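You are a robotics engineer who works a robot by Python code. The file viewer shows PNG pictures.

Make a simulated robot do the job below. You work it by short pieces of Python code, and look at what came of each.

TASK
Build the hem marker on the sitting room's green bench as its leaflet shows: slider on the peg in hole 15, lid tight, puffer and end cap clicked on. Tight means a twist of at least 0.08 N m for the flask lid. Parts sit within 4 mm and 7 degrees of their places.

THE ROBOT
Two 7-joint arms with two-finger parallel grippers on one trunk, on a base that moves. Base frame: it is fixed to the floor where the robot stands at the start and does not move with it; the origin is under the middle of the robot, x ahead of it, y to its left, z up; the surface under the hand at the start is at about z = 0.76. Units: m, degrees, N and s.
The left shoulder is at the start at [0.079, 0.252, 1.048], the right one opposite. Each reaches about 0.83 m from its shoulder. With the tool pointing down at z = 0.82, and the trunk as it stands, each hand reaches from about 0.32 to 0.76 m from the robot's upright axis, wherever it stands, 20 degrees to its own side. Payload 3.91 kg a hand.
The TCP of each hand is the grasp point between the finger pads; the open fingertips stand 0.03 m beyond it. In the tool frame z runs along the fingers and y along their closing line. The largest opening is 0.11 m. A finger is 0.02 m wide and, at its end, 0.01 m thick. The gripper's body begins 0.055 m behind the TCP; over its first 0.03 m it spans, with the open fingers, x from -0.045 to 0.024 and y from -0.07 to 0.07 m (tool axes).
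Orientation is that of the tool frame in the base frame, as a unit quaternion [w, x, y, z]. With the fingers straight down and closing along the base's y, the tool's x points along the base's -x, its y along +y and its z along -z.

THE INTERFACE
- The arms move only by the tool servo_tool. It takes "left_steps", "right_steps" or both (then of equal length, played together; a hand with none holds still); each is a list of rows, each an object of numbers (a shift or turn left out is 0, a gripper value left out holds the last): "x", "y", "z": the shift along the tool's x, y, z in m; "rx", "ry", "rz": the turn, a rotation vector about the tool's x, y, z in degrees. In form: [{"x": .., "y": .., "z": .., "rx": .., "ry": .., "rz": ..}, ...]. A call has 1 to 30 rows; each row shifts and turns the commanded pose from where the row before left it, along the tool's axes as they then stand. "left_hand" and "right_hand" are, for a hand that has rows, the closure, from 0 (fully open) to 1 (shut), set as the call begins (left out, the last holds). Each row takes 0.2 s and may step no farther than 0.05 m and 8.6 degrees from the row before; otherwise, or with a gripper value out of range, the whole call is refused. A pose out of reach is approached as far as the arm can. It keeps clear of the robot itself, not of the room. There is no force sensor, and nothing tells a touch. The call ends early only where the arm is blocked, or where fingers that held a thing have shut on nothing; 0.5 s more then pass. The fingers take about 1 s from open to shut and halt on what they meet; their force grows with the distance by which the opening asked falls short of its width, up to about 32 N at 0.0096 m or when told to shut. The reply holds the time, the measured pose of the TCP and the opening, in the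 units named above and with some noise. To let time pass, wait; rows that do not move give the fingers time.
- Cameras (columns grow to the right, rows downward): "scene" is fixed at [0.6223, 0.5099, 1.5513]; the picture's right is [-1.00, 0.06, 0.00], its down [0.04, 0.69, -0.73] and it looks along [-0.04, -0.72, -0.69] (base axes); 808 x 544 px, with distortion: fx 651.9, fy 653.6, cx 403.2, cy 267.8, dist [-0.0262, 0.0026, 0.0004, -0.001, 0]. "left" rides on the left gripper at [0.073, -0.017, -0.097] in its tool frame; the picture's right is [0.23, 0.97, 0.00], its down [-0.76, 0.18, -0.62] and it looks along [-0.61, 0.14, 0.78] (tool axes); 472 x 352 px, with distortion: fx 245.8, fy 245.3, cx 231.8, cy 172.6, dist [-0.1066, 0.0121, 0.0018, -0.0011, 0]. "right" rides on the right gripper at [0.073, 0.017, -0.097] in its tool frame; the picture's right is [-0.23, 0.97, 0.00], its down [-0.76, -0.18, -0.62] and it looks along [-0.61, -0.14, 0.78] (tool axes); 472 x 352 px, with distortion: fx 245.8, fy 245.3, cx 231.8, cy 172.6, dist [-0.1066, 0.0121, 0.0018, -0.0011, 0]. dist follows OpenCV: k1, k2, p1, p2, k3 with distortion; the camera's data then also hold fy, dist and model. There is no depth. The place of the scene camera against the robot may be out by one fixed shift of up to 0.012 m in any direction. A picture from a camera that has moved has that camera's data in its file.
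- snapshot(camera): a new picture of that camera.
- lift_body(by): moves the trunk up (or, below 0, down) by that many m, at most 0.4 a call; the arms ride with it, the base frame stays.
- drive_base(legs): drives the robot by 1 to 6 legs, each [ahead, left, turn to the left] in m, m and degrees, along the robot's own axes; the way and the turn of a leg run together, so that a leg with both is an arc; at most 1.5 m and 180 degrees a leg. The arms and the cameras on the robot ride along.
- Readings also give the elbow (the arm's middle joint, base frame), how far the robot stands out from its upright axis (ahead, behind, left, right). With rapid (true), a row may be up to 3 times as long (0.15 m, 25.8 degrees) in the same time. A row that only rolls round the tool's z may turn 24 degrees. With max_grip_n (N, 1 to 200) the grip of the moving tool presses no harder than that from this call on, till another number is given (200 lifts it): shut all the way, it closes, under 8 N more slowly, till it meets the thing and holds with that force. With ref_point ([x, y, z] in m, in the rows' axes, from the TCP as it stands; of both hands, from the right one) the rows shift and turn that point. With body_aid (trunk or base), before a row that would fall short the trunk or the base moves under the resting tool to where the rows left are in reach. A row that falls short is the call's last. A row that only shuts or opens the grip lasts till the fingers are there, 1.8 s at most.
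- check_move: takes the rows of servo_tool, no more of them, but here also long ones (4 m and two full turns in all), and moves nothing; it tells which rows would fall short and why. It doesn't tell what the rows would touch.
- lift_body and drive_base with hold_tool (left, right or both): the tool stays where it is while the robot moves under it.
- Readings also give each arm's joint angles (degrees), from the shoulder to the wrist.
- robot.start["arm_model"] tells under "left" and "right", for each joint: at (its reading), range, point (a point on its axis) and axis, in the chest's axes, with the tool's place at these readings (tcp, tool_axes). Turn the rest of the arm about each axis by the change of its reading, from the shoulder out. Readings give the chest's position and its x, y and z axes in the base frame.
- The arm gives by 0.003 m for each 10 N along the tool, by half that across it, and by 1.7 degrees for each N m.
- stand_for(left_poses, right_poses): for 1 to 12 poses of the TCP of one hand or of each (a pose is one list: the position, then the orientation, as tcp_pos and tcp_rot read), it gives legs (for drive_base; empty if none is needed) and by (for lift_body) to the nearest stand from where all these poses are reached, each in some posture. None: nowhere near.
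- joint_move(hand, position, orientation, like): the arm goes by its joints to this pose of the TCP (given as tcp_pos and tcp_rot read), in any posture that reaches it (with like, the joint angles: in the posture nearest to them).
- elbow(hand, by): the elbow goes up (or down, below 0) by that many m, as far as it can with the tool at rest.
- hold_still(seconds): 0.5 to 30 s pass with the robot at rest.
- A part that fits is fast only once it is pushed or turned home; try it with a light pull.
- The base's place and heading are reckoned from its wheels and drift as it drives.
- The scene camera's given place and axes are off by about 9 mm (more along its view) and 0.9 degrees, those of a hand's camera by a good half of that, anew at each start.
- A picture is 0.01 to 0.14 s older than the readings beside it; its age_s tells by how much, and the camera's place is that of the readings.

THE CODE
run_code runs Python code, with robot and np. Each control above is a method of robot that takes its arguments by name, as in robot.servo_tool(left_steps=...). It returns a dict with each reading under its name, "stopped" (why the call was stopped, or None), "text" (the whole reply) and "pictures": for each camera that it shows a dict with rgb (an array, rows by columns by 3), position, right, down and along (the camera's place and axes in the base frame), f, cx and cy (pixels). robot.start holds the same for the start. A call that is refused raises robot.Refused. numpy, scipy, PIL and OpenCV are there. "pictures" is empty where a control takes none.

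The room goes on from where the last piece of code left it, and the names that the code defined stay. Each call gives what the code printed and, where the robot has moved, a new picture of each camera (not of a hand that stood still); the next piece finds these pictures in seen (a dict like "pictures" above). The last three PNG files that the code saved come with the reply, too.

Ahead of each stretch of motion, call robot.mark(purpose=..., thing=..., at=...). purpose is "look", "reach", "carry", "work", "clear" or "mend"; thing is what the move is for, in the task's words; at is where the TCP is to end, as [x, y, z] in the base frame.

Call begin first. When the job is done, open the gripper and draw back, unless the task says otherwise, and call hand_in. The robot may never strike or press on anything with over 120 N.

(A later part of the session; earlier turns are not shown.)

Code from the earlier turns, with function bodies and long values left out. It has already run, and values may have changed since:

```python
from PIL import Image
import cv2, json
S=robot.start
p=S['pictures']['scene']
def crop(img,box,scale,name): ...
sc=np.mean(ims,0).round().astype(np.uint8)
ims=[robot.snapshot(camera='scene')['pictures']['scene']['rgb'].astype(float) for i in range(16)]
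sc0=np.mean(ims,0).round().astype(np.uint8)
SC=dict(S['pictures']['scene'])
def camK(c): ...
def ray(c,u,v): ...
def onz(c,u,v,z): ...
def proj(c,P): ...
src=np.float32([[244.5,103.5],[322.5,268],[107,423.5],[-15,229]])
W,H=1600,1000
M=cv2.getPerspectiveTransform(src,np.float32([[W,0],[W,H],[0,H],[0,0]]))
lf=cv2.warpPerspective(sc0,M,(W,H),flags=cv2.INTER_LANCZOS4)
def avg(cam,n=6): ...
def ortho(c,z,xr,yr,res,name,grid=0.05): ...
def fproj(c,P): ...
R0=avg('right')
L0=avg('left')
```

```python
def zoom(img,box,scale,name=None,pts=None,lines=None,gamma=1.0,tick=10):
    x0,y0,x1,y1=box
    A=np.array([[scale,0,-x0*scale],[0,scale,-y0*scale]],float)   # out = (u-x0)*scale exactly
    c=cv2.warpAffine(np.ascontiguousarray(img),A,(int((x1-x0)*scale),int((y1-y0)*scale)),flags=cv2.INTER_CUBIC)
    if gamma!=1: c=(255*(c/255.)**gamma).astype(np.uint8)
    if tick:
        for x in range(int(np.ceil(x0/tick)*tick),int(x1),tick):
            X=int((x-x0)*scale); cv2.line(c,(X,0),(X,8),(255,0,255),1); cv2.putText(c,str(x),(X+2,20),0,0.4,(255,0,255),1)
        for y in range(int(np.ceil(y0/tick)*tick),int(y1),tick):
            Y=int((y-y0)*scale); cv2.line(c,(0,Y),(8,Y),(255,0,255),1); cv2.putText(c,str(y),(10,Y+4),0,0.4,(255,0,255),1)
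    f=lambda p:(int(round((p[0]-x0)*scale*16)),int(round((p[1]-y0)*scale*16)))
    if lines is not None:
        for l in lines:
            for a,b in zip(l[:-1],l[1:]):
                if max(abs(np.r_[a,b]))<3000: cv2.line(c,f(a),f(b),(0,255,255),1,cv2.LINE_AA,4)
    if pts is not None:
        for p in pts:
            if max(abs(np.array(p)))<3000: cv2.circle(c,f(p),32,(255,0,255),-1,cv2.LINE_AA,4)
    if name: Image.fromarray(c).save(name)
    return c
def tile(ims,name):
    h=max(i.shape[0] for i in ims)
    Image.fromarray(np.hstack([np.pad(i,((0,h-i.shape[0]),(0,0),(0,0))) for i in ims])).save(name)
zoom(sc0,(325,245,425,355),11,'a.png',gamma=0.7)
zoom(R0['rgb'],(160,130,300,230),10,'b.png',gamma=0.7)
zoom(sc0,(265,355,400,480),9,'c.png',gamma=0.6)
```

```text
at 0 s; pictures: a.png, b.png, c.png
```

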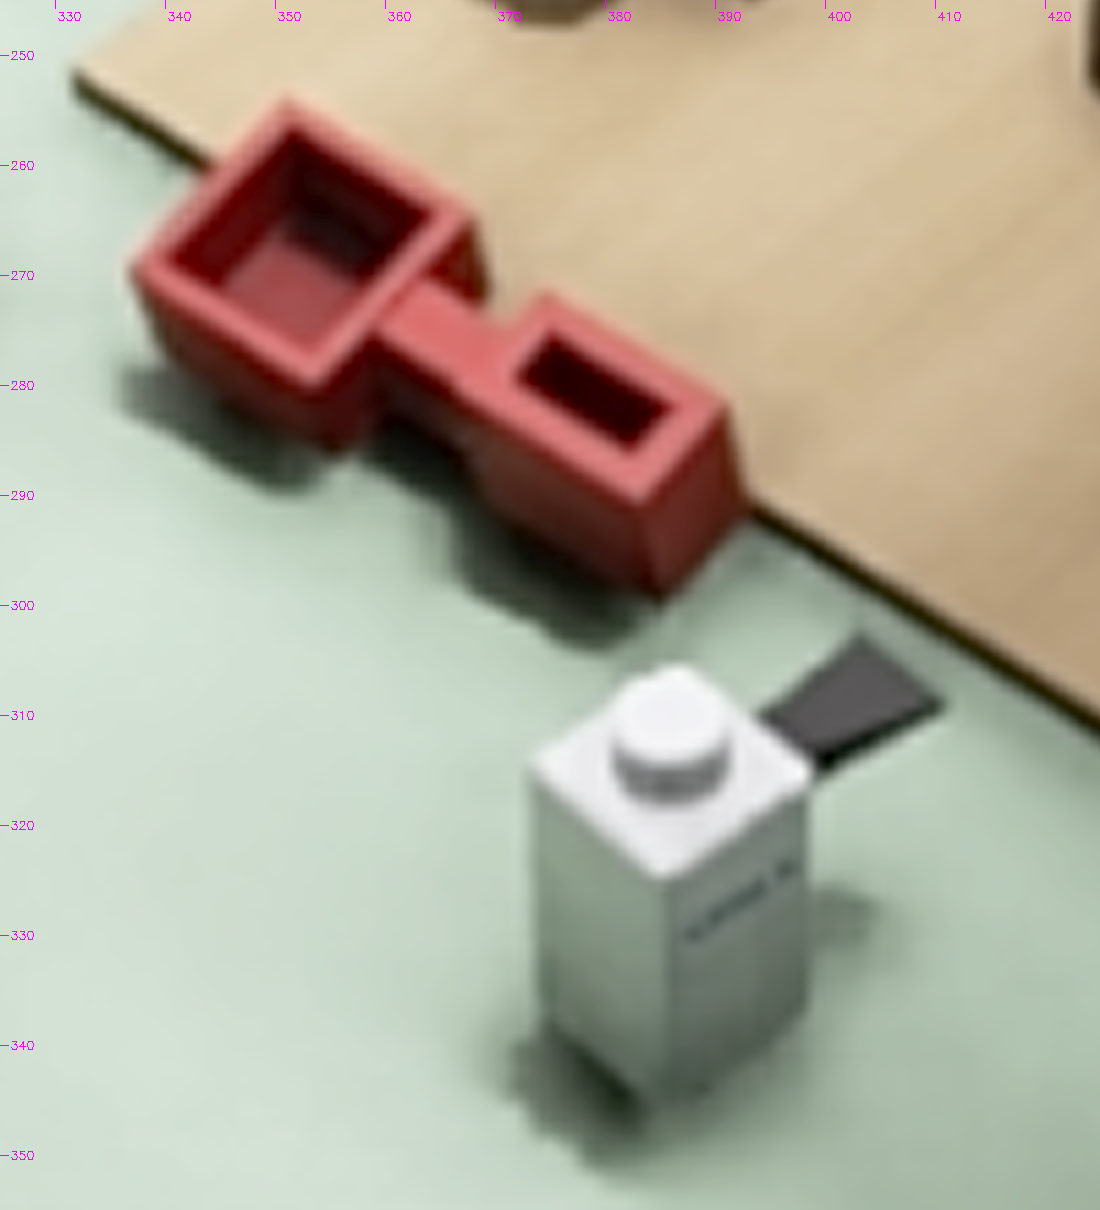

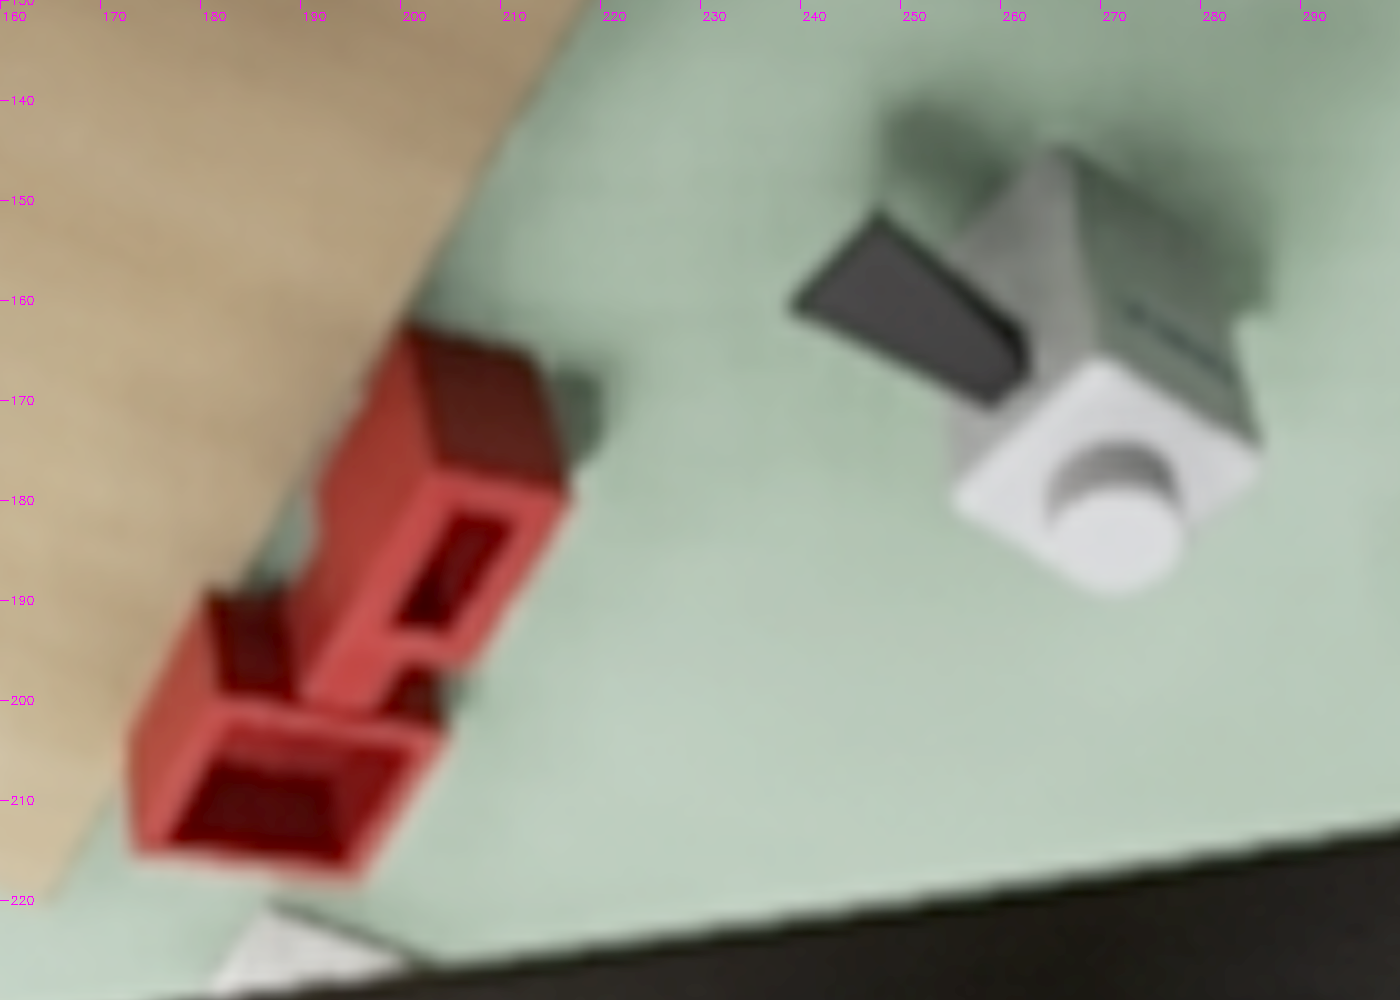

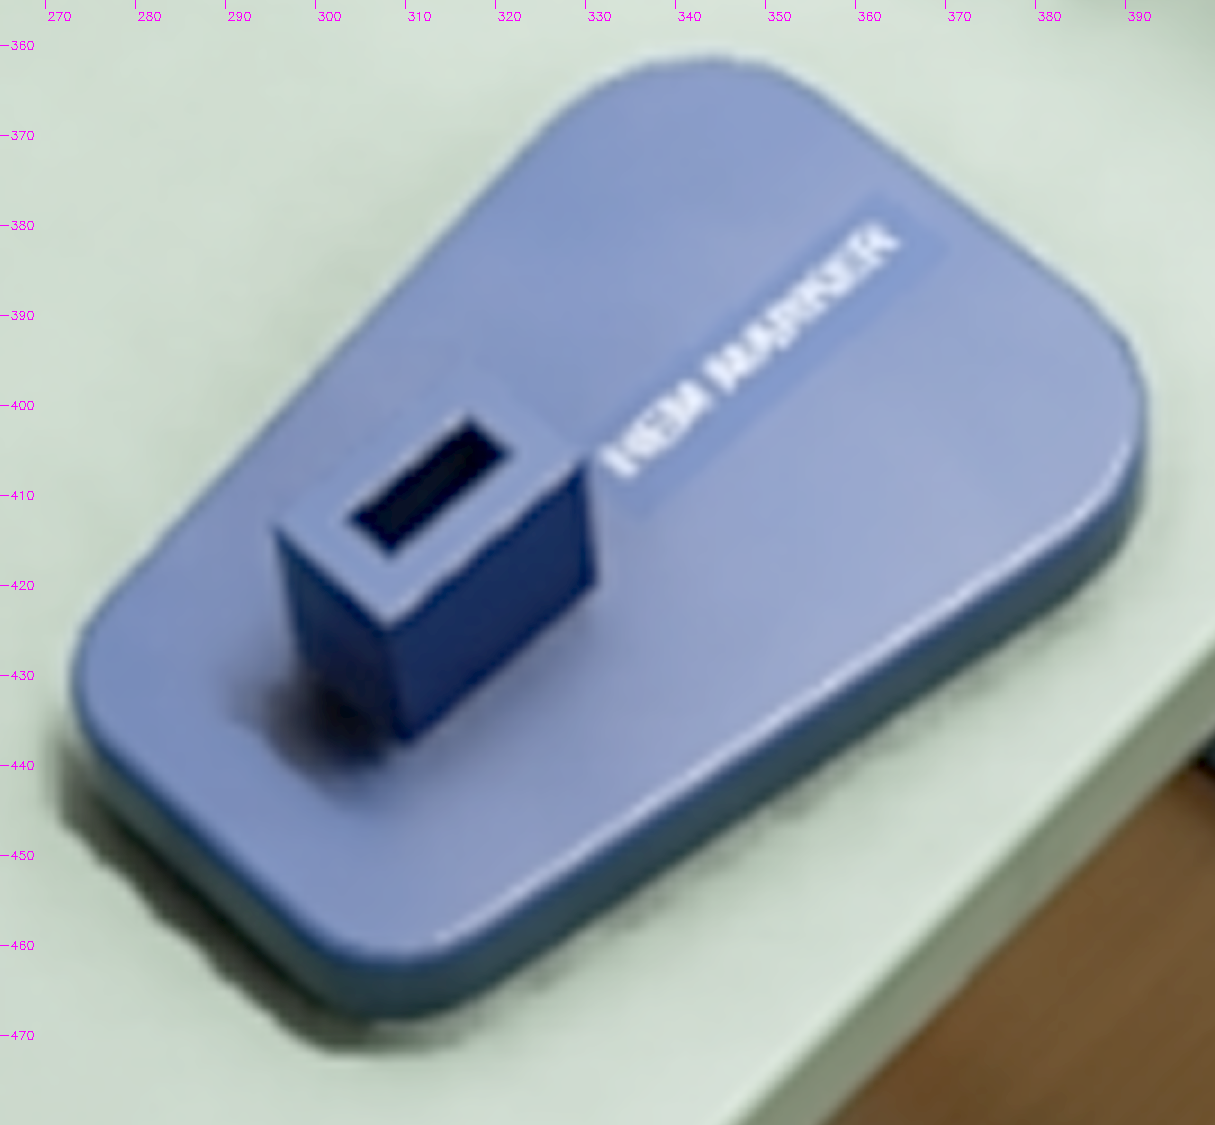

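```python
zoom(sc0,(355,150,485,265),10,'a.png',gamma=0.7)
zoom(sc0,(425,200,600,345),8,'b.png',gamma=0.7)
zoom(R0['rgb'],(0,0,260,200),5,'c.png',gamma=0.7)
```

```text
at 0 s; pictures: a.png, b.png, c.png
```

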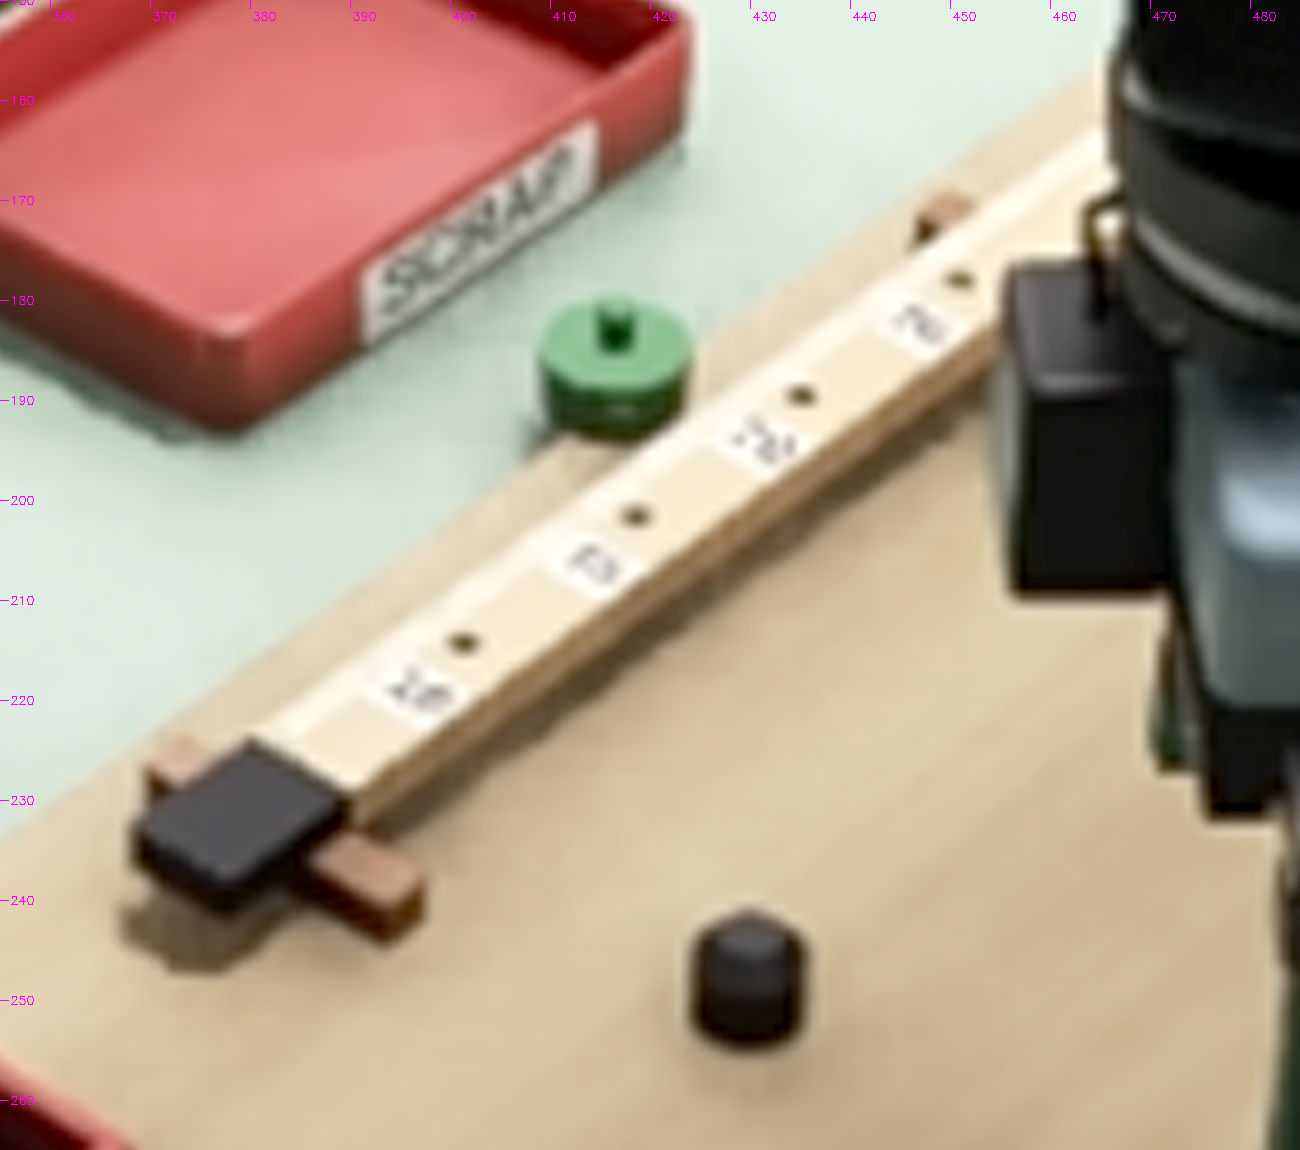

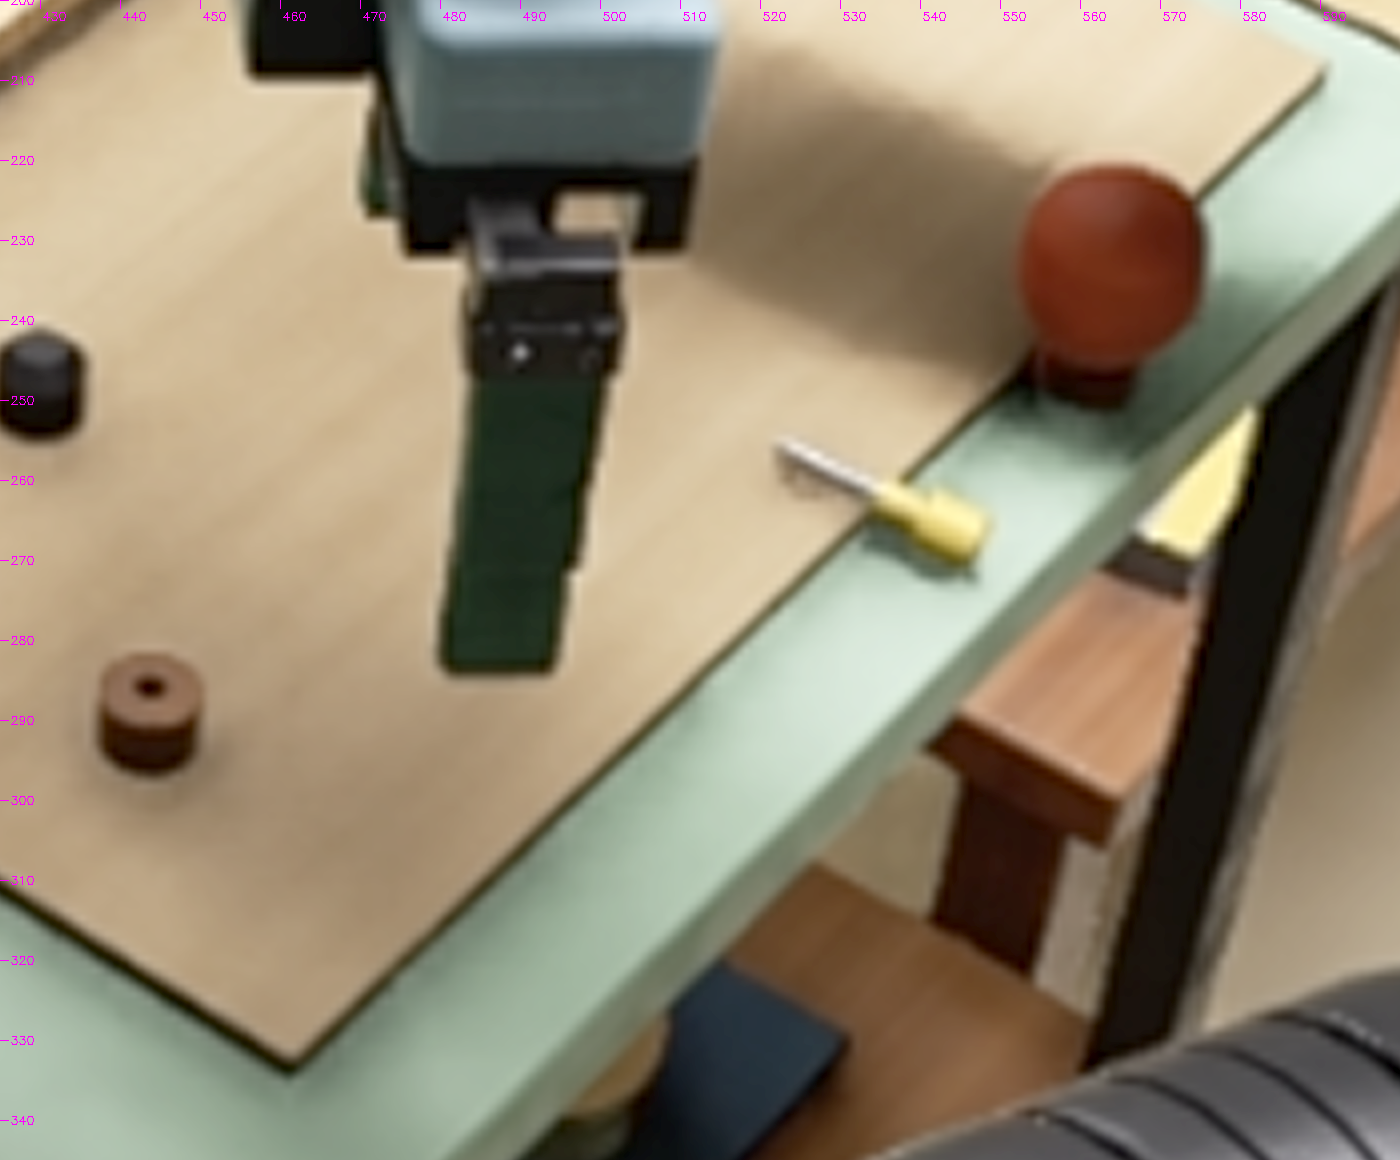

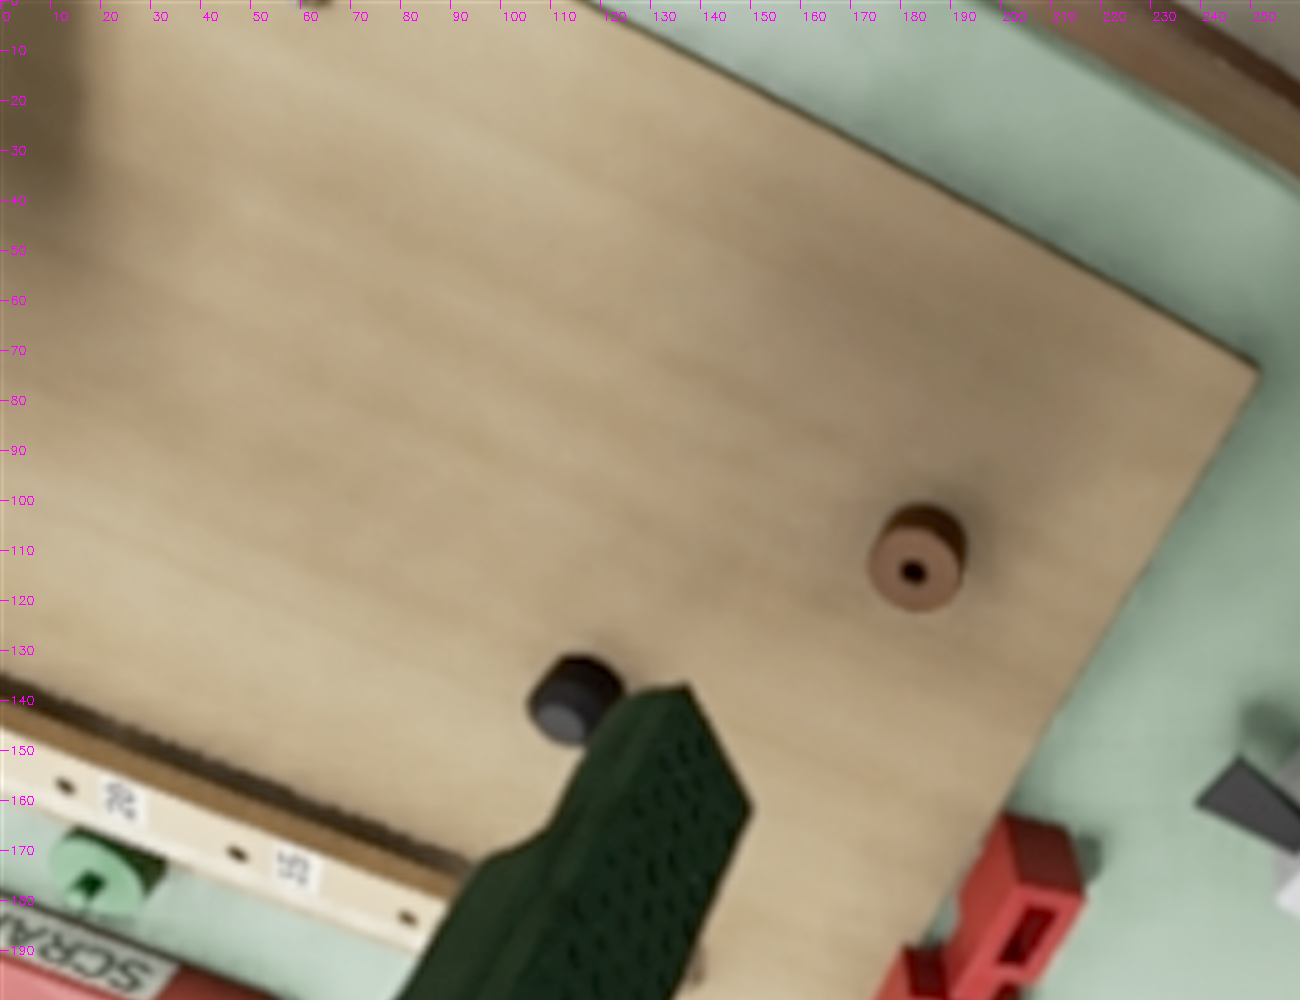

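```python
from scipy.spatial.transform import Rotation as Rot
from scipy.optimize import least_squares
def camR(c):
    R=np.stack([c['right'],c['down'],c['along']],1); U,_,V=np.linalg.svd(R); return U@V
def setcam(c,p,R):
    d=dict(c); d['position']=np.array(p); d['right'],d['down'],d['along']=R[:,0],R[:,1],R[:,2]; return d
def corr(c,x):  # correction in the camera's own axes
    R=camR(c); return setcam(c,c['position']+R@x[:3],R@Rot.from_rotvec(x[3:6]).as_matrix())
def tri(obs):
    A=np.zeros((3,3));b=np.zeros(3)
    for c,uv in obs:
        o,d=ray(c,*uv); M=np.eye(3)-np.outer(d,d); A+=M; b+=M@o
    P=np.linalg.solve(A,b)
    r=least_squares(lambda P:np.concatenate([fproj(c,P)[0]-uv for c,uv in obs]),P)
    return r.x,r.fun
pairs=dict(bNL=((461.2,332.3),(252.2,74.5)),bFL=((331.5,251.3),(164.5,220.3)),ring=((443.8,285.9),(182.6,114.3)),cap=((430,243.5),(112.2,144.3)),
h10=((401.4,214.3),(81.5,183.5)),h15=((418.6,201.6),(47.5,170.7)),h20=((435.1,189.5),(13.2,157.2)),
f1=((399,315.3),(269.8,165.6)),f2=((385,325),(286.3,176)),neck=((386.1,310.3),(271.6,184.2)),n1=((411,309),(247.8,151)),n2=((403.2,302.6),(238.6,160.7)),
s1=((383.3,290.5),(217.3,179)),s2=((391,281.5),(203.6,176.7)),p1=((353.5,280.3),(204.7,203.3)),p2=((367.7,264.3),(181.5,200)),p3=((351,254),(173.5,215.5)),p4=((337,269.5),(195.8,218.3)))
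names=list(pairs)
P0=np.array([tri([(SC,np.array(a)),(R0,np.array(b))])[0] for a,b in pairs.values()])
A_=np.array([pairs[n][0] for n in names]);B_=np.array([pairs[n][1] for n in names])
def res(x):
    s=corr(SC,x[:6]); r=corr(R0,x[6:12]); P=x[12:].reshape(-1,3)
    return np.concatenate([(fproj(s,P)-A_).ravel()/0.3,(fproj(r,P)-B_).ravel()/0.3,x[:3]/0.009,x[3:6]/0.01,x[6:9]/0.003,x[9:12]/0.006,[(P[0,2]-P[1,2])/0.0003]])
r=least_squares(res,np.r_[np.zeros(12),P0.ravel()])
print(r.x[:12],np.abs(r.fun).max())
SC1=corr(SC,r.x[:6]); PT=dict(zip(names,r.x[12:].reshape(-1,3)))
for n in names: print(n,PT[n])
zb=PT['bNL'][2]-0.004
for n,(u,v,z) in dict(tabNearR=(612,213,zb),tabNear=(346.5,480,zb),tabFarR=(410,121,zb),footB=(308,468.5,zb),so1=(303.5,412.6,zb+.046),so2=(308.2,417,zb+.046),so3=(322,405.4,zb+.046),so4=(317.2,401.2,zb+.046),sob=(310,438,zb+.016),sot=(308,424.6,zb+.046),pegtip=(522,255.5,zb+.009),pegend=(546.5,267.5,zb+.007),bulb=(560.5,247,zb),lid=(416.6,184.5,zb+.018),h25=(451,177.9,PT['h15'][2]),r1=(368.3,232.3,PT['h15'][2]),r2=(377.3,238.2,PT['h15'][2]),r3=(389.7,229.8,PT['h15'][2]),r4=(380,223.7,PT['h15'][2])).items():
    PT[n]=onz(SC1,u,v,z); print(n,PT[n])
```

```text
[-0.001   0.0067  0.001  -0.0071 -0.0028 -0.016  -0.0004  0.0004 -0.0005 -0.0061 -0.0033  0.0034] 1.5993483055330178
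bNL [ 0.4968 -0.1433  0.7702]
bFL [ 0.7049 -0.3364  0.7702]
ring [ 0.5176 -0.2295  0.7867]
cap [ 0.5327 -0.3295  0.7901]
h10 [ 0.5793 -0.4074  0.7931]
h15 [ 0.5458 -0.4424  0.794 ]
h20 [ 0.5123 -0.4768  0.7949]
f1 [ 0.5939 -0.1431  0.8136]
f2 [ 0.6154 -0.1252  0.8129]
neck [ 0.6137 -0.1447  0.8245]
n1 [ 0.5746 -0.1655  0.8026]
n2 [ 0.586  -0.1792  0.8027]
s1 [ 0.6162 -0.2153  0.7934]
s2 [ 0.6036 -0.2301  0.7988]
p1 [ 0.665  -0.2489  0.7852]
p2 [ 0.6412 -0.2759  0.795 ]
p3 [ 0.6691 -0.2997  0.7966]
p4 [ 0.6925 -0.2724  0.7877]
tabNearR [ 0.1762 -0.4317  0.7662]
tabNear [0.6709 0.096  0.7662]
tabFarR [ 0.5445 -0.77    0.7662]
footB [0.7215 0.0778 0.7662]
so1 [0.7265 0.0225 0.8122]
so2 [0.7199 0.0295 0.8122]
so3 [0.7027 0.0121 0.8122]
so4 [0.7094 0.0052 0.8122]
sob [0.7195 0.0424 0.7822]
sot [0.7195 0.041  0.8122]
pegtip [ 0.3725 -0.3096  0.7752]
pegend [ 0.3349 -0.2802  0.7732]
bulb [ 0.2963 -0.3391  0.7662]
lid [ 0.5454 -0.5081  0.7842]
h25 [ 0.4783 -0.5143  0.794 ]
r1 [ 0.6397 -0.3581  0.794 ]
r2 [ 0.6241 -0.3419  0.794 ]
r3 [ 0.6018 -0.3637  0.794 ]
r4 [ 0.6187 -0.3809  0.794 ]
at 0 s; pictures: none, as the robot has not moved
```

```python
AM=S['arm_model']
def rod(a,t):
    a=a/np.linalg.norm(a); K=np.array([[0,-a[2],a[1]],[a[2],0,-a[0]],[-a[1],a[0],0]]); return np.eye(3)+np.sin(t)*K+(1-np.cos(t))*K@K
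MD={h:dict(at=np.radians(AM[h]['at']),rng=np.radians(AM[h]['range']),pt=np.array(AM[h]['point']),ax=np.array(AM[h]['axis']),tcp=np.array(AM[h]['tcp']),R=np.array(AM[h]['tool_axes']).T) for h in AM}
def fk(h,q):
    m=MD[h]; R=np.eye(3); t=np.zeros(3); ps=[];axs=[]
    for i in range(7):
        p=R@m['pt'][i]+t; a=R@m['ax'][i]; ps.append(p); axs.append(a)
        Ri=rod(a,q[i]-m['at'][i]); R=Ri@R; t=Ri@(t-p)+p
    return R@m['tcp']+t,R@m['R'],np.array(ps),np.array(axs)
for h in AM:
    p,R,ps,axs=fk(h,np.zeros(7)); print(h,p,'\n',R,'\n',np.c_[ps,axs])
def TR(az,tilt,roll=0):
    # tool pointing down, tipped by tilt toward azimuth az (deg); camera on the side away from az
    return (Rot.from_euler('z',az,degrees=True)*Rot.from_euler('y',180-tilt,degrees=True)*Rot.from_euler('z',roll,degrees=True)).as_matrix()
def quat(R):
    x,y,z,w=Rot.from_matrix(R).as_quat(); return [float(w),float(x),float(y),float(z)]
def qR(q): return Rot.from_quat([q[1],q[2],q[3],q[0]]).as_matrix()
def pose7(p,R): return [float(v) for v in p]+quat(R)
print(TR(0,0),TR(0,30))
try:
    print(robot.stand_for(right_poses=[pose7([0.56,-0.425,0.81],TR(-133+0,0)),pose7([0.715,0.017,0.92],TR(-44.7,90))]))
except Exception as e: print(e)
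print(robot.check_move(right_steps=[dict(z=-0.25)])['text'])
print([m for m in dir(robot) if not m.startswith('_')])
```

```text
left [ 0.0199  0.252  -0.8301] 
 [[-1.     -0.     -0.0001]
 [-0.      1.      0.0001]
 [ 0.0001  0.0002 -1.    ]] 
 [[ 0.02    0.182   0.      0.     -1.      0.    ]
 [ 0.02    0.252   0.      1.      0.     -0.0001]
 [ 0.02    0.252  -0.0998  0.0001 -0.0001  1.    ]
 [ 0.05    0.252  -0.3329 -0.     -1.     -0.0001]
 [ 0.02    0.252  -0.4312  0.0001 -0.0002  1.    ]
 [ 0.02    0.2519 -0.6401  0.     -1.     -0.0002]
 [ 0.0199  0.2519 -0.6951  0.0001 -0.0001  1.    ]]
right [ 0.02  -0.252 -0.83 ] 
 [[-1.0001 -0.     -0.    ]
 [-0.      1.     -0.0001]
 [ 0.     -0.     -1.0001]] 
 [[ 0.02   -0.182   0.      0.     -1.      0.    ]
 [ 0.02   -0.252   0.     -1.      0.      0.    ]
 [ 0.0201 -0.252  -0.0998 -0.     -0.     -1.    ]
 [ 0.05   -0.252  -0.3328 -0.     -1.      0.    ]
 [ 0.02   -0.252  -0.4311 -0.0001 -0.     -1.    ]
 [ 0.02   -0.2521 -0.64    0.     -1.      0.0001]
 [ 0.02   -0.252  -0.695  -0.     -0.0001 -1.0001]]
[[-1.  0.  0.]
 [ 0.  1.  0.]
 [-0.  0. -1.]] [[-0.866  0.     0.5  ]
 [ 0.     1.     0.   ]
 [-0.5    0.    -0.866]]
{'stopped': None, 'text': 'legs: [[0.15, 0.075, 0.0]]\nby: 0.0', 'legs': [[0.15, 0.075, 0.0]], 'by': 0.0, 'pictures': {}}
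every row is in reach
['Refused', 'start']
at 0 s; pictures: scene
```

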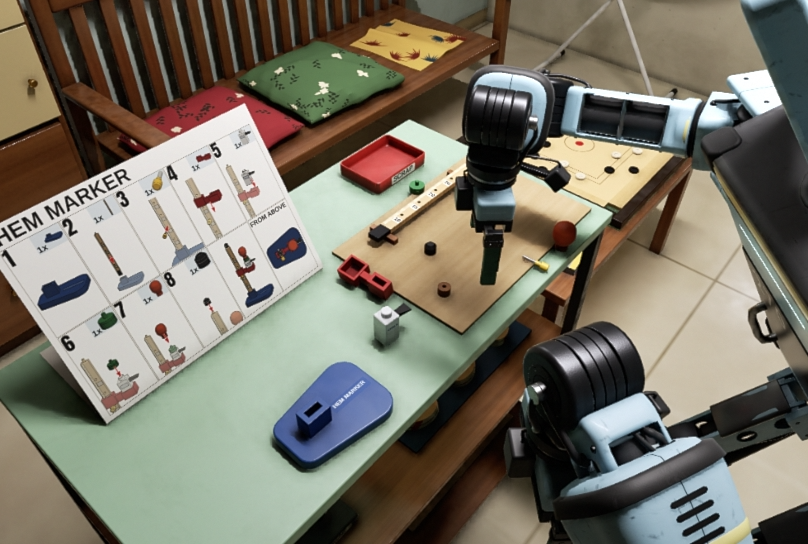

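```python
def Ry(t): c,s=np.cos(t),np.sin(t); return np.array([[c,0,s],[0,1,0],[-s,0,c]])
def Rz(t): c,s=np.cos(t),np.sin(t); return np.array([[c,-s,0],[s,c,0],[0,0,1]])
def Rx(t): c,s=np.cos(t),np.sin(t); return np.array([[1,0,0],[0,c,-s],[0,s,c]])
E1=np.array([0.03,0,-0.3329]); E2=np.array([-0.03,0,-0.3071])
_q4=np.radians(np.linspace(10.8,150,600)); _d=np.array([np.linalg.norm(E1+Ry(-t)@E2) for t in _q4])
PSI=np.radians(np.arange(-180,180,4.))
def ik_all(h,p,R,chest,branch=-1):
    cp,cR=chest; sg=1 if h=='left' else -1
    p=cR.T@(np.array(p)-cp); R=cR.T@R
    Sh=np.array([0.02,0.252*sg,0]); w=p-0.19*R[:,2]-Sh; d=np.linalg.norm(w)
    if d>_d[0] or d<_d[-1]: return None
    q4=np.interp(-d,-_d,_q4); w0=E1+Ry(-q4)@E2
    a=w0/np.linalg.norm(w0); b=w/d; ax=np.cross(a,b); R0_=rod(ax,np.arctan2(np.linalg.norm(ax),a@b))
    Rs=Rot.from_rotvec(PSI[:,None]*b).as_matrix()@R0_
    e=Rot.from_matrix(Rs).as_euler('YXZ')
    Rw=np.transpose(Rs@Ry(-q4),(0,2,1))@R@np.diag([-1,1,-1.])
    f=Rot.from_matrix(Rw).as_euler('ZYZ')   # middle angle >=0 -> q6<=0
    if branch>0: f=np.c_[f[:,0]+np.pi,-f[:,1],f[:,2]+np.pi]
    Q=np.c_[-e[:,0],sg*e[:,1],sg*e[:,2],np.full(len(e),q4),sg*f[:,0],-f[:,1],sg*f[:,2]]
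    Q=(Q+np.pi)%(2*np.pi)-np.pi
    el=(Rs@E1+Sh)@cR.T+cp
    m=np.minimum(Q-MD[h]['rng'][:,0],MD[h]['rng'][:,1]-Q).min(1)
    return np.degrees(Q),np.degrees(m),el
def ik_best(h,p,R,chest,branch=-1,zmin=0.88):
    r=ik_all(h,p,R,chest,branch)
    if r is None: return -99,None,None
    Q,m,el=r; m=np.where(el[:,2]>zmin,m,-90); i=m.argmax(); return m[i],Q[i],el[i]
CH0=(np.array(S['chest position']),np.array(S['chest axes']).T)
def chest_at(x,y,hd,dz=0): R=Rz(np.radians(hd)); return (R@CH0[0]+[x,y,dz],R@CH0[1])
r_=ik_all('right',S['right_tcp_pos'],qR(S['right_tcp_rot']),CH0,1); i=np.abs(r_[0]-S['right_joint angles']).sum(1).argmin(); print(r_[0][i],r_[2][i])
aU=np.radians(46.85); U=np.array([np.cos(aU),np.sin(aU),0]); V=np.array([np.sin(aU),-np.cos(aU),0]); Z=np.array([0,0,1.])
so=np.array([0.7146,0.0173,0.766]); fu=np.array([np.cos(np.radians(45.3)),np.sin(np.radians(45.3)),0]); fv=np.array([fu[1],-fu[0],0]); po=so-0.065*fu
def G(p,az,t,off=0.02): R=TR(az,t); return np.array(p)-off*R[:,2],R
T=dict(
rulePick=G([0.589,-0.397,0.789],-133.5,-45),rulePre=G([0.589,-0.397,0.87],-133.5,-45),ruleIn=G(so+0.085*Z,-44.7,45),ruleUp=G(so+0.16*Z,-44.7,45),
pegPick=G([0.34,-0.284,0.773],-38,30),pegIn=G(so+0.15*Z-0.025*fv,-44.7,30),pegPre=G(so+0.15*Z-0.08*fv,-44.7,30),
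slPickL=G([0.645,-0.255,0.785],49,40),slTopL=G(so+0.37*Z-0.033*fu,-44.7,55),slInL=G(so+0.17*Z-0.033*fu,-44.7,55),
slPickP=G([0.665,-0.275,0.785],139,25),slTopP=G(po+0.37*Z,45.3,25),slInP=G(po+0.17*Z,45.3,25),
slPickS=G([0.622,-0.235,0.785],-41,45),slTopS=G(so+0.37*Z,-134.7,45),
flPick=G([0.613,-0.144,0.805],40,30),flIn=G(po+0.2*Z,45.3,30),
lidPick=G([0.545,-0.508,0.777],-43,30),lid0=G(po+0.215*Z,110,30),lid1=G(po+0.215*Z,45,30),lid2=G(po+0.215*Z,-30,30),
pufPick=G([0.296,-0.339,0.80],-20,30),pufIn=G(po+0.29*Z,20,30),capPick=G([0.533,-0.33,0.78],-20,35),capIn=G(so+0.37*Z,10,35))
import warnings; warnings.filterwarnings('ignore')
print(' '*18,' '.join('%8s'%k for k in T))
for hd in (0,-20,-43):
  for u in (0.15,0.25,0.35,0.45):
    for v in (0.0,):
        b=u*U+v*V; ch=chest_at(b[0],b[1],hd)
        print('%4d %5.2f %5.2f  '%(hd,u,v),' '.join('%8d'%ik_best('right',*T[k],ch)[0] for k in T))
```

```text
[ 112.4679   33.8277  -60.0502  107.8025  -91.566   115.3929 -108.7352] [ 0.3674 -0.4158  1.0088]
                   rulePick  rulePre   ruleIn   ruleUp  pegPick    pegIn   pegPre  slPickL   slTopL    slInL  slPickP   slTopP    slInP  slPickS   slTopS   flPick     flIn  lidPick     lid0     lid1     lid2  pufPick    pufIn  capPick    capIn
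   0  0.15  0.00         51       45       25       22      -99       24       23       40        5       18       26       21       38       18      -99       21       36       34       30       37       20      -99       26        7       22
   0  0.25  0.00         44       39       23       18      -99       21       20       37        2       13       25       19       22        7      -99       13       21       38       28       22       18       -1       24        7       20
   0  0.35  0.00         37       30       12       11       -1       14        9       40       -4        3       26       13       11        1       -7       10       11       46       23       12        5       16       13       13       16
   0  0.45  0.00         27       20       -4       -5       16       -2      -99       38       -4      -99       31        7        6        3       -9       14        7       47       15        8       -5       32        8       25       11
 -20  0.15  0.00         51       45        2        2      -99        3        1       60        5        8      -99       23       35       32      -99       42       37       49       18       37       21      -99       31       23       18
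 -20  0.25  0.00         47       42       19       19      -99       22       18       53        9       20       19       23       40       24      -99       30       41       49       27       40       23       -4       30       18       25
 -20  0.35  0.00         39       35       25       21       -4       24       21       52        6       16       22       21       29       15      -99       23       28       55       27       29       23        9       29       19       23
 -20  0.45  0.00         29       26       13       12        8       15        9       47        4        4       19       18       20       12       -6       23       20       62       24       21       10       26       20       27       22
 -43  0.15  0.00         27       34      -99      -99        8      -99      -99       21      -99      -26      -99      -99       -4       19      -99       23        0       42      -99        0      -13        4       -1       46      -99
 -43  0.25  0.00         30       36       -8       -8        3       -8       -8       38       -2       -1      -99        9       18       36      -99       39       20       54      -99       20        9        7       19       40        5
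 -43  0.35  0.00        -99       25       10       10        6       11        9       48       14       14      -99       22       35       37      -99       47       37       57       17       37       27       15       33       38       23
 -43  0.45  0.00        -99      -99       24       25       14       27       25       42       14       24      -99       22       39       31      -99       44       40       50       20       39       28       29       33       42       28
at 0 s; pictures: none, as the robot has not moved
```

```python
SC1['rgb']=sc0
ortho(SC1,0.0,(-0.6,1.4),(-1.2,0.6),0.002,'a.png',0.2)
ortho(L0,0.0,(0.0,2.2),(-0.6,1.8),0.0025,'b.png',0.2)
ls=[fproj(SC1,np.array([[0.33*np.cos(t),0.33*np.sin(t),z] for t in np.linspace(-2.2,0.5,30)])) for z in (0,0.3)]
zoom(sc0,(480,200,808,544),3.5,'c.png',lines=ls,gamma=0.6,tick=50)
```

```text
at 0 s; pictures: a.png, b.png, c.png
```

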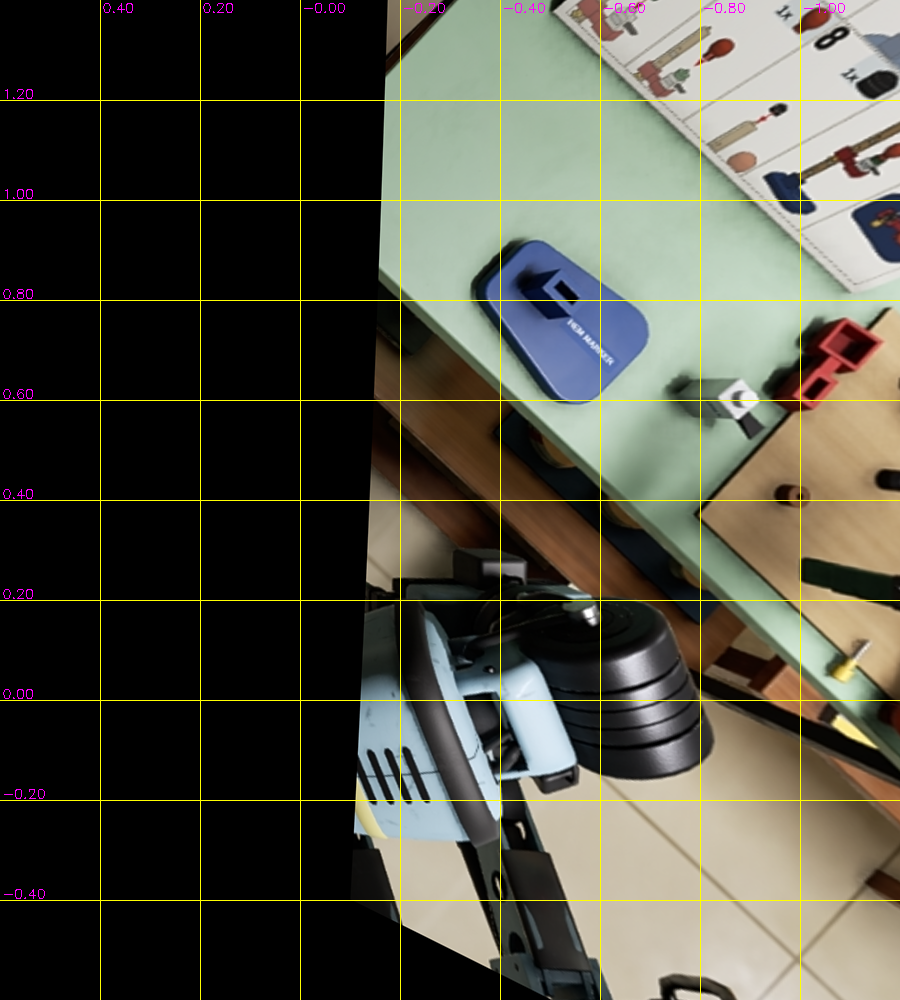

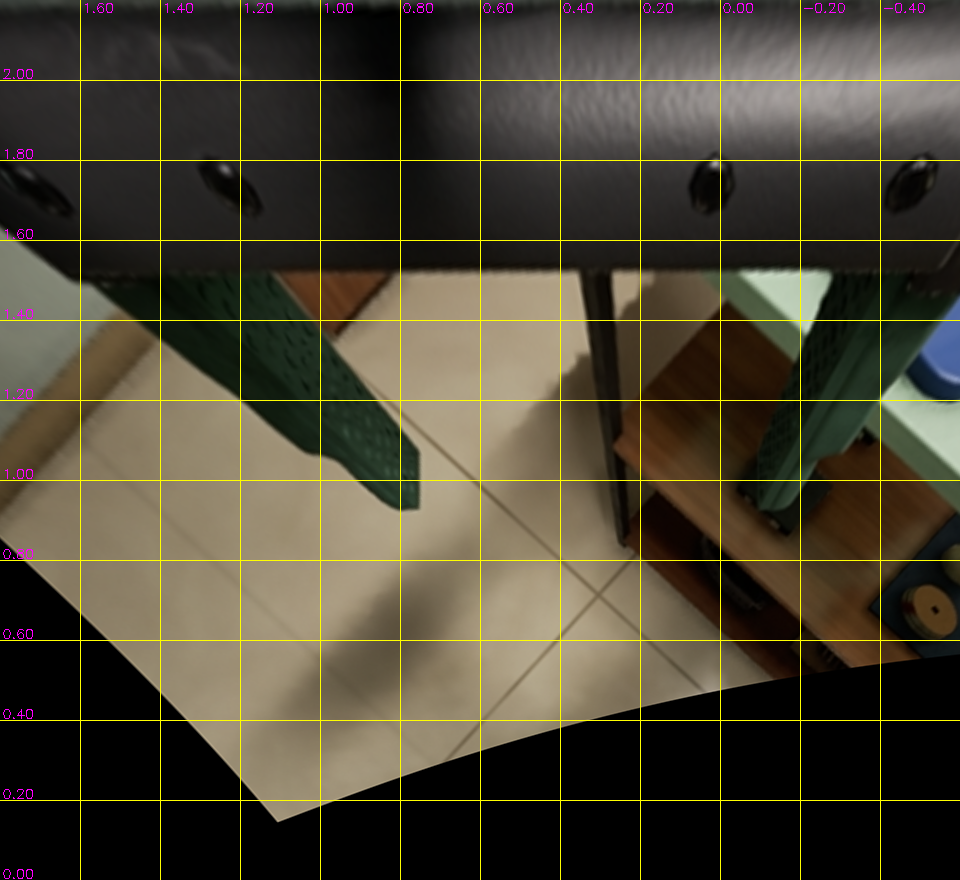

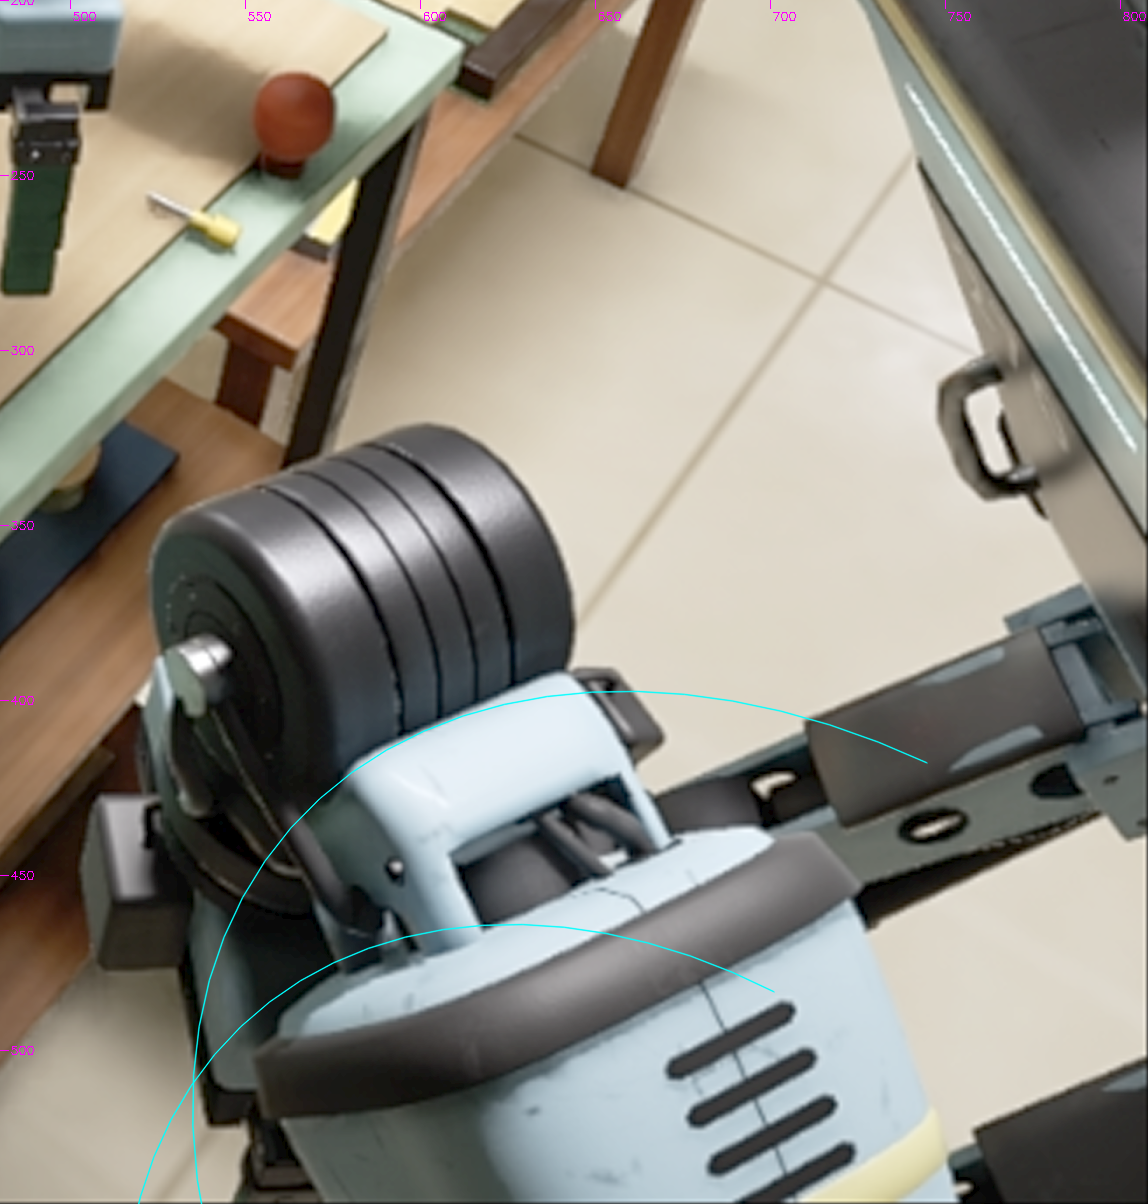

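```python
rs=[robot.snapshot(camera='right') for i in range(4)]
print(rs[0].keys(), rs[0]['text'])
for r_ in rs: print(r_['pictures']['right']['position'],r_['pictures']['right']['along'],r_['pictures']['right']['right'])
print(np.std([r_['pictures']['right']['rgb'].astype(float) for r_ in rs],0).mean())
T['pegPick']=G([0.34,-0.284,0.773],-38,36); T['pegIn']=G(so+0.15*Z-0.025*fv,-44.7,36); T['pegPre']=G(so+0.15*Z-0.08*fv,-44.7,36)
TL=dict(sock60=G(so+0.033*Z,-134.7,60),sock45=G(so+0.033*Z,-134.7,45),rule70=G(so+0.09*Z,-134.7,70),rule90=G(so+0.115*Z,-134.7,90),sleeve=G(so+0.165*Z,-134.7,80))
print(' '*18,' '.join('%8s'%k for k in list(T)+list(TL)))
for hd in (-25,-30,-35):
  for u in (0.36,0.40,0.43):
        v=0; b=u*U+v*V; ch=chest_at(b[0],b[1],hd)
        print('%4d %5.2f %5.2f  '%(hd,u,v),' '.join('%8d'%ik_best('right',*T[k],ch)[0] for k in T),' '.join('%8d'%ik_best('left',*TL[k],ch,zmin=0.8)[0] for k in TL))
```

```text
dict_keys(['stopped', 'text', 'taken', 'pictures']) taken
[ 0.4109 -0.1456  1.0458] [ 0.6076 -0.1414 -0.7815] [0.2272 0.9738 0.0004]
[ 0.4109 -0.1456  1.0458] [ 0.6076 -0.1414 -0.7815] [0.2272 0.9738 0.0004]
[ 0.4109 -0.1456  1.0458] [ 0.6076 -0.1414 -0.7815] [0.2272 0.9738 0.0004]
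[ 0.4109 -0.1456  1.0458] [ 0.6076 -0.1414 -0.7815] [0.2272 0.9738 0.0004]
2.8487486778020235
                   rulePick  rulePre   ruleIn   ruleUp  pegPick    pegIn   pegPre  slPickL   slTopL    slInL  slPickP   slTopP    slInP  slPickS   slTopS   flPick     flIn  lidPick     lid0     lid1     lid2  pufPick    pufIn  capPick    capIn   sock60   sock45   rule70   rule90   sleeve
 -25  0.36  0.00         38       34       26       22       -3       24       21       51        8       18       18       22       33       18      -99       27       32       59       26       33       23       11       31       23       25       45       46       41       37       39
 -25  0.40  0.00         34       31       26       20        0       22       20       49        6       16       17       20       29       16      -14       26       28       62       25       29       20       17       28       25       24       42       42       42       35       39
 -25  0.43  0.00         31       28       21       20        4       21       15       47        7       12       15       19       26       15       -8       26       26       64       24       27       17       22       26       27       23       40       38       40       35       38
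 -30  0.36  0.00         37       34       23       23       -2       25       22       50       10       19      -99       22       38       23      -99       32       37       59       24       38       24       11       32       27       26       47       52       44       37       40
 -30  0.40  0.00         33       30       27       22        1       23       22       48        9       19       10       22       34       21      -99       31       33       60       24       34       25       17       31       28       25       49       50       47       40       44
 -30  0.43  0.00         30       27       26       22        5       23       19       47       10       16       10       22       31       20      -12       31       31       61       24       32       21       22       30       30       25       47       46       46       39       43
 -35  0.36  0.00         35       33       19       20        0       21       17       50       12       21      -99       23       41       28      -99       37       41       58       23       39       26       13       32       31       26       48       50       44       39       42
 -35  0.40  0.00         31       28       24       24        3       25       22       48       11       21      -99       22       39       25      -99       36       39       59       23       39       26       19       32       32       27       52       50       47       42       45
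 -35  0.43  0.00         21       25       28       24        6       25       22       46       11       20      -99       21       36       24      -99       35       36       60       23       37       26       23       32       34       26       53       50       51       43       47
at 0 s; pictures: none, as the robot has not moved
```

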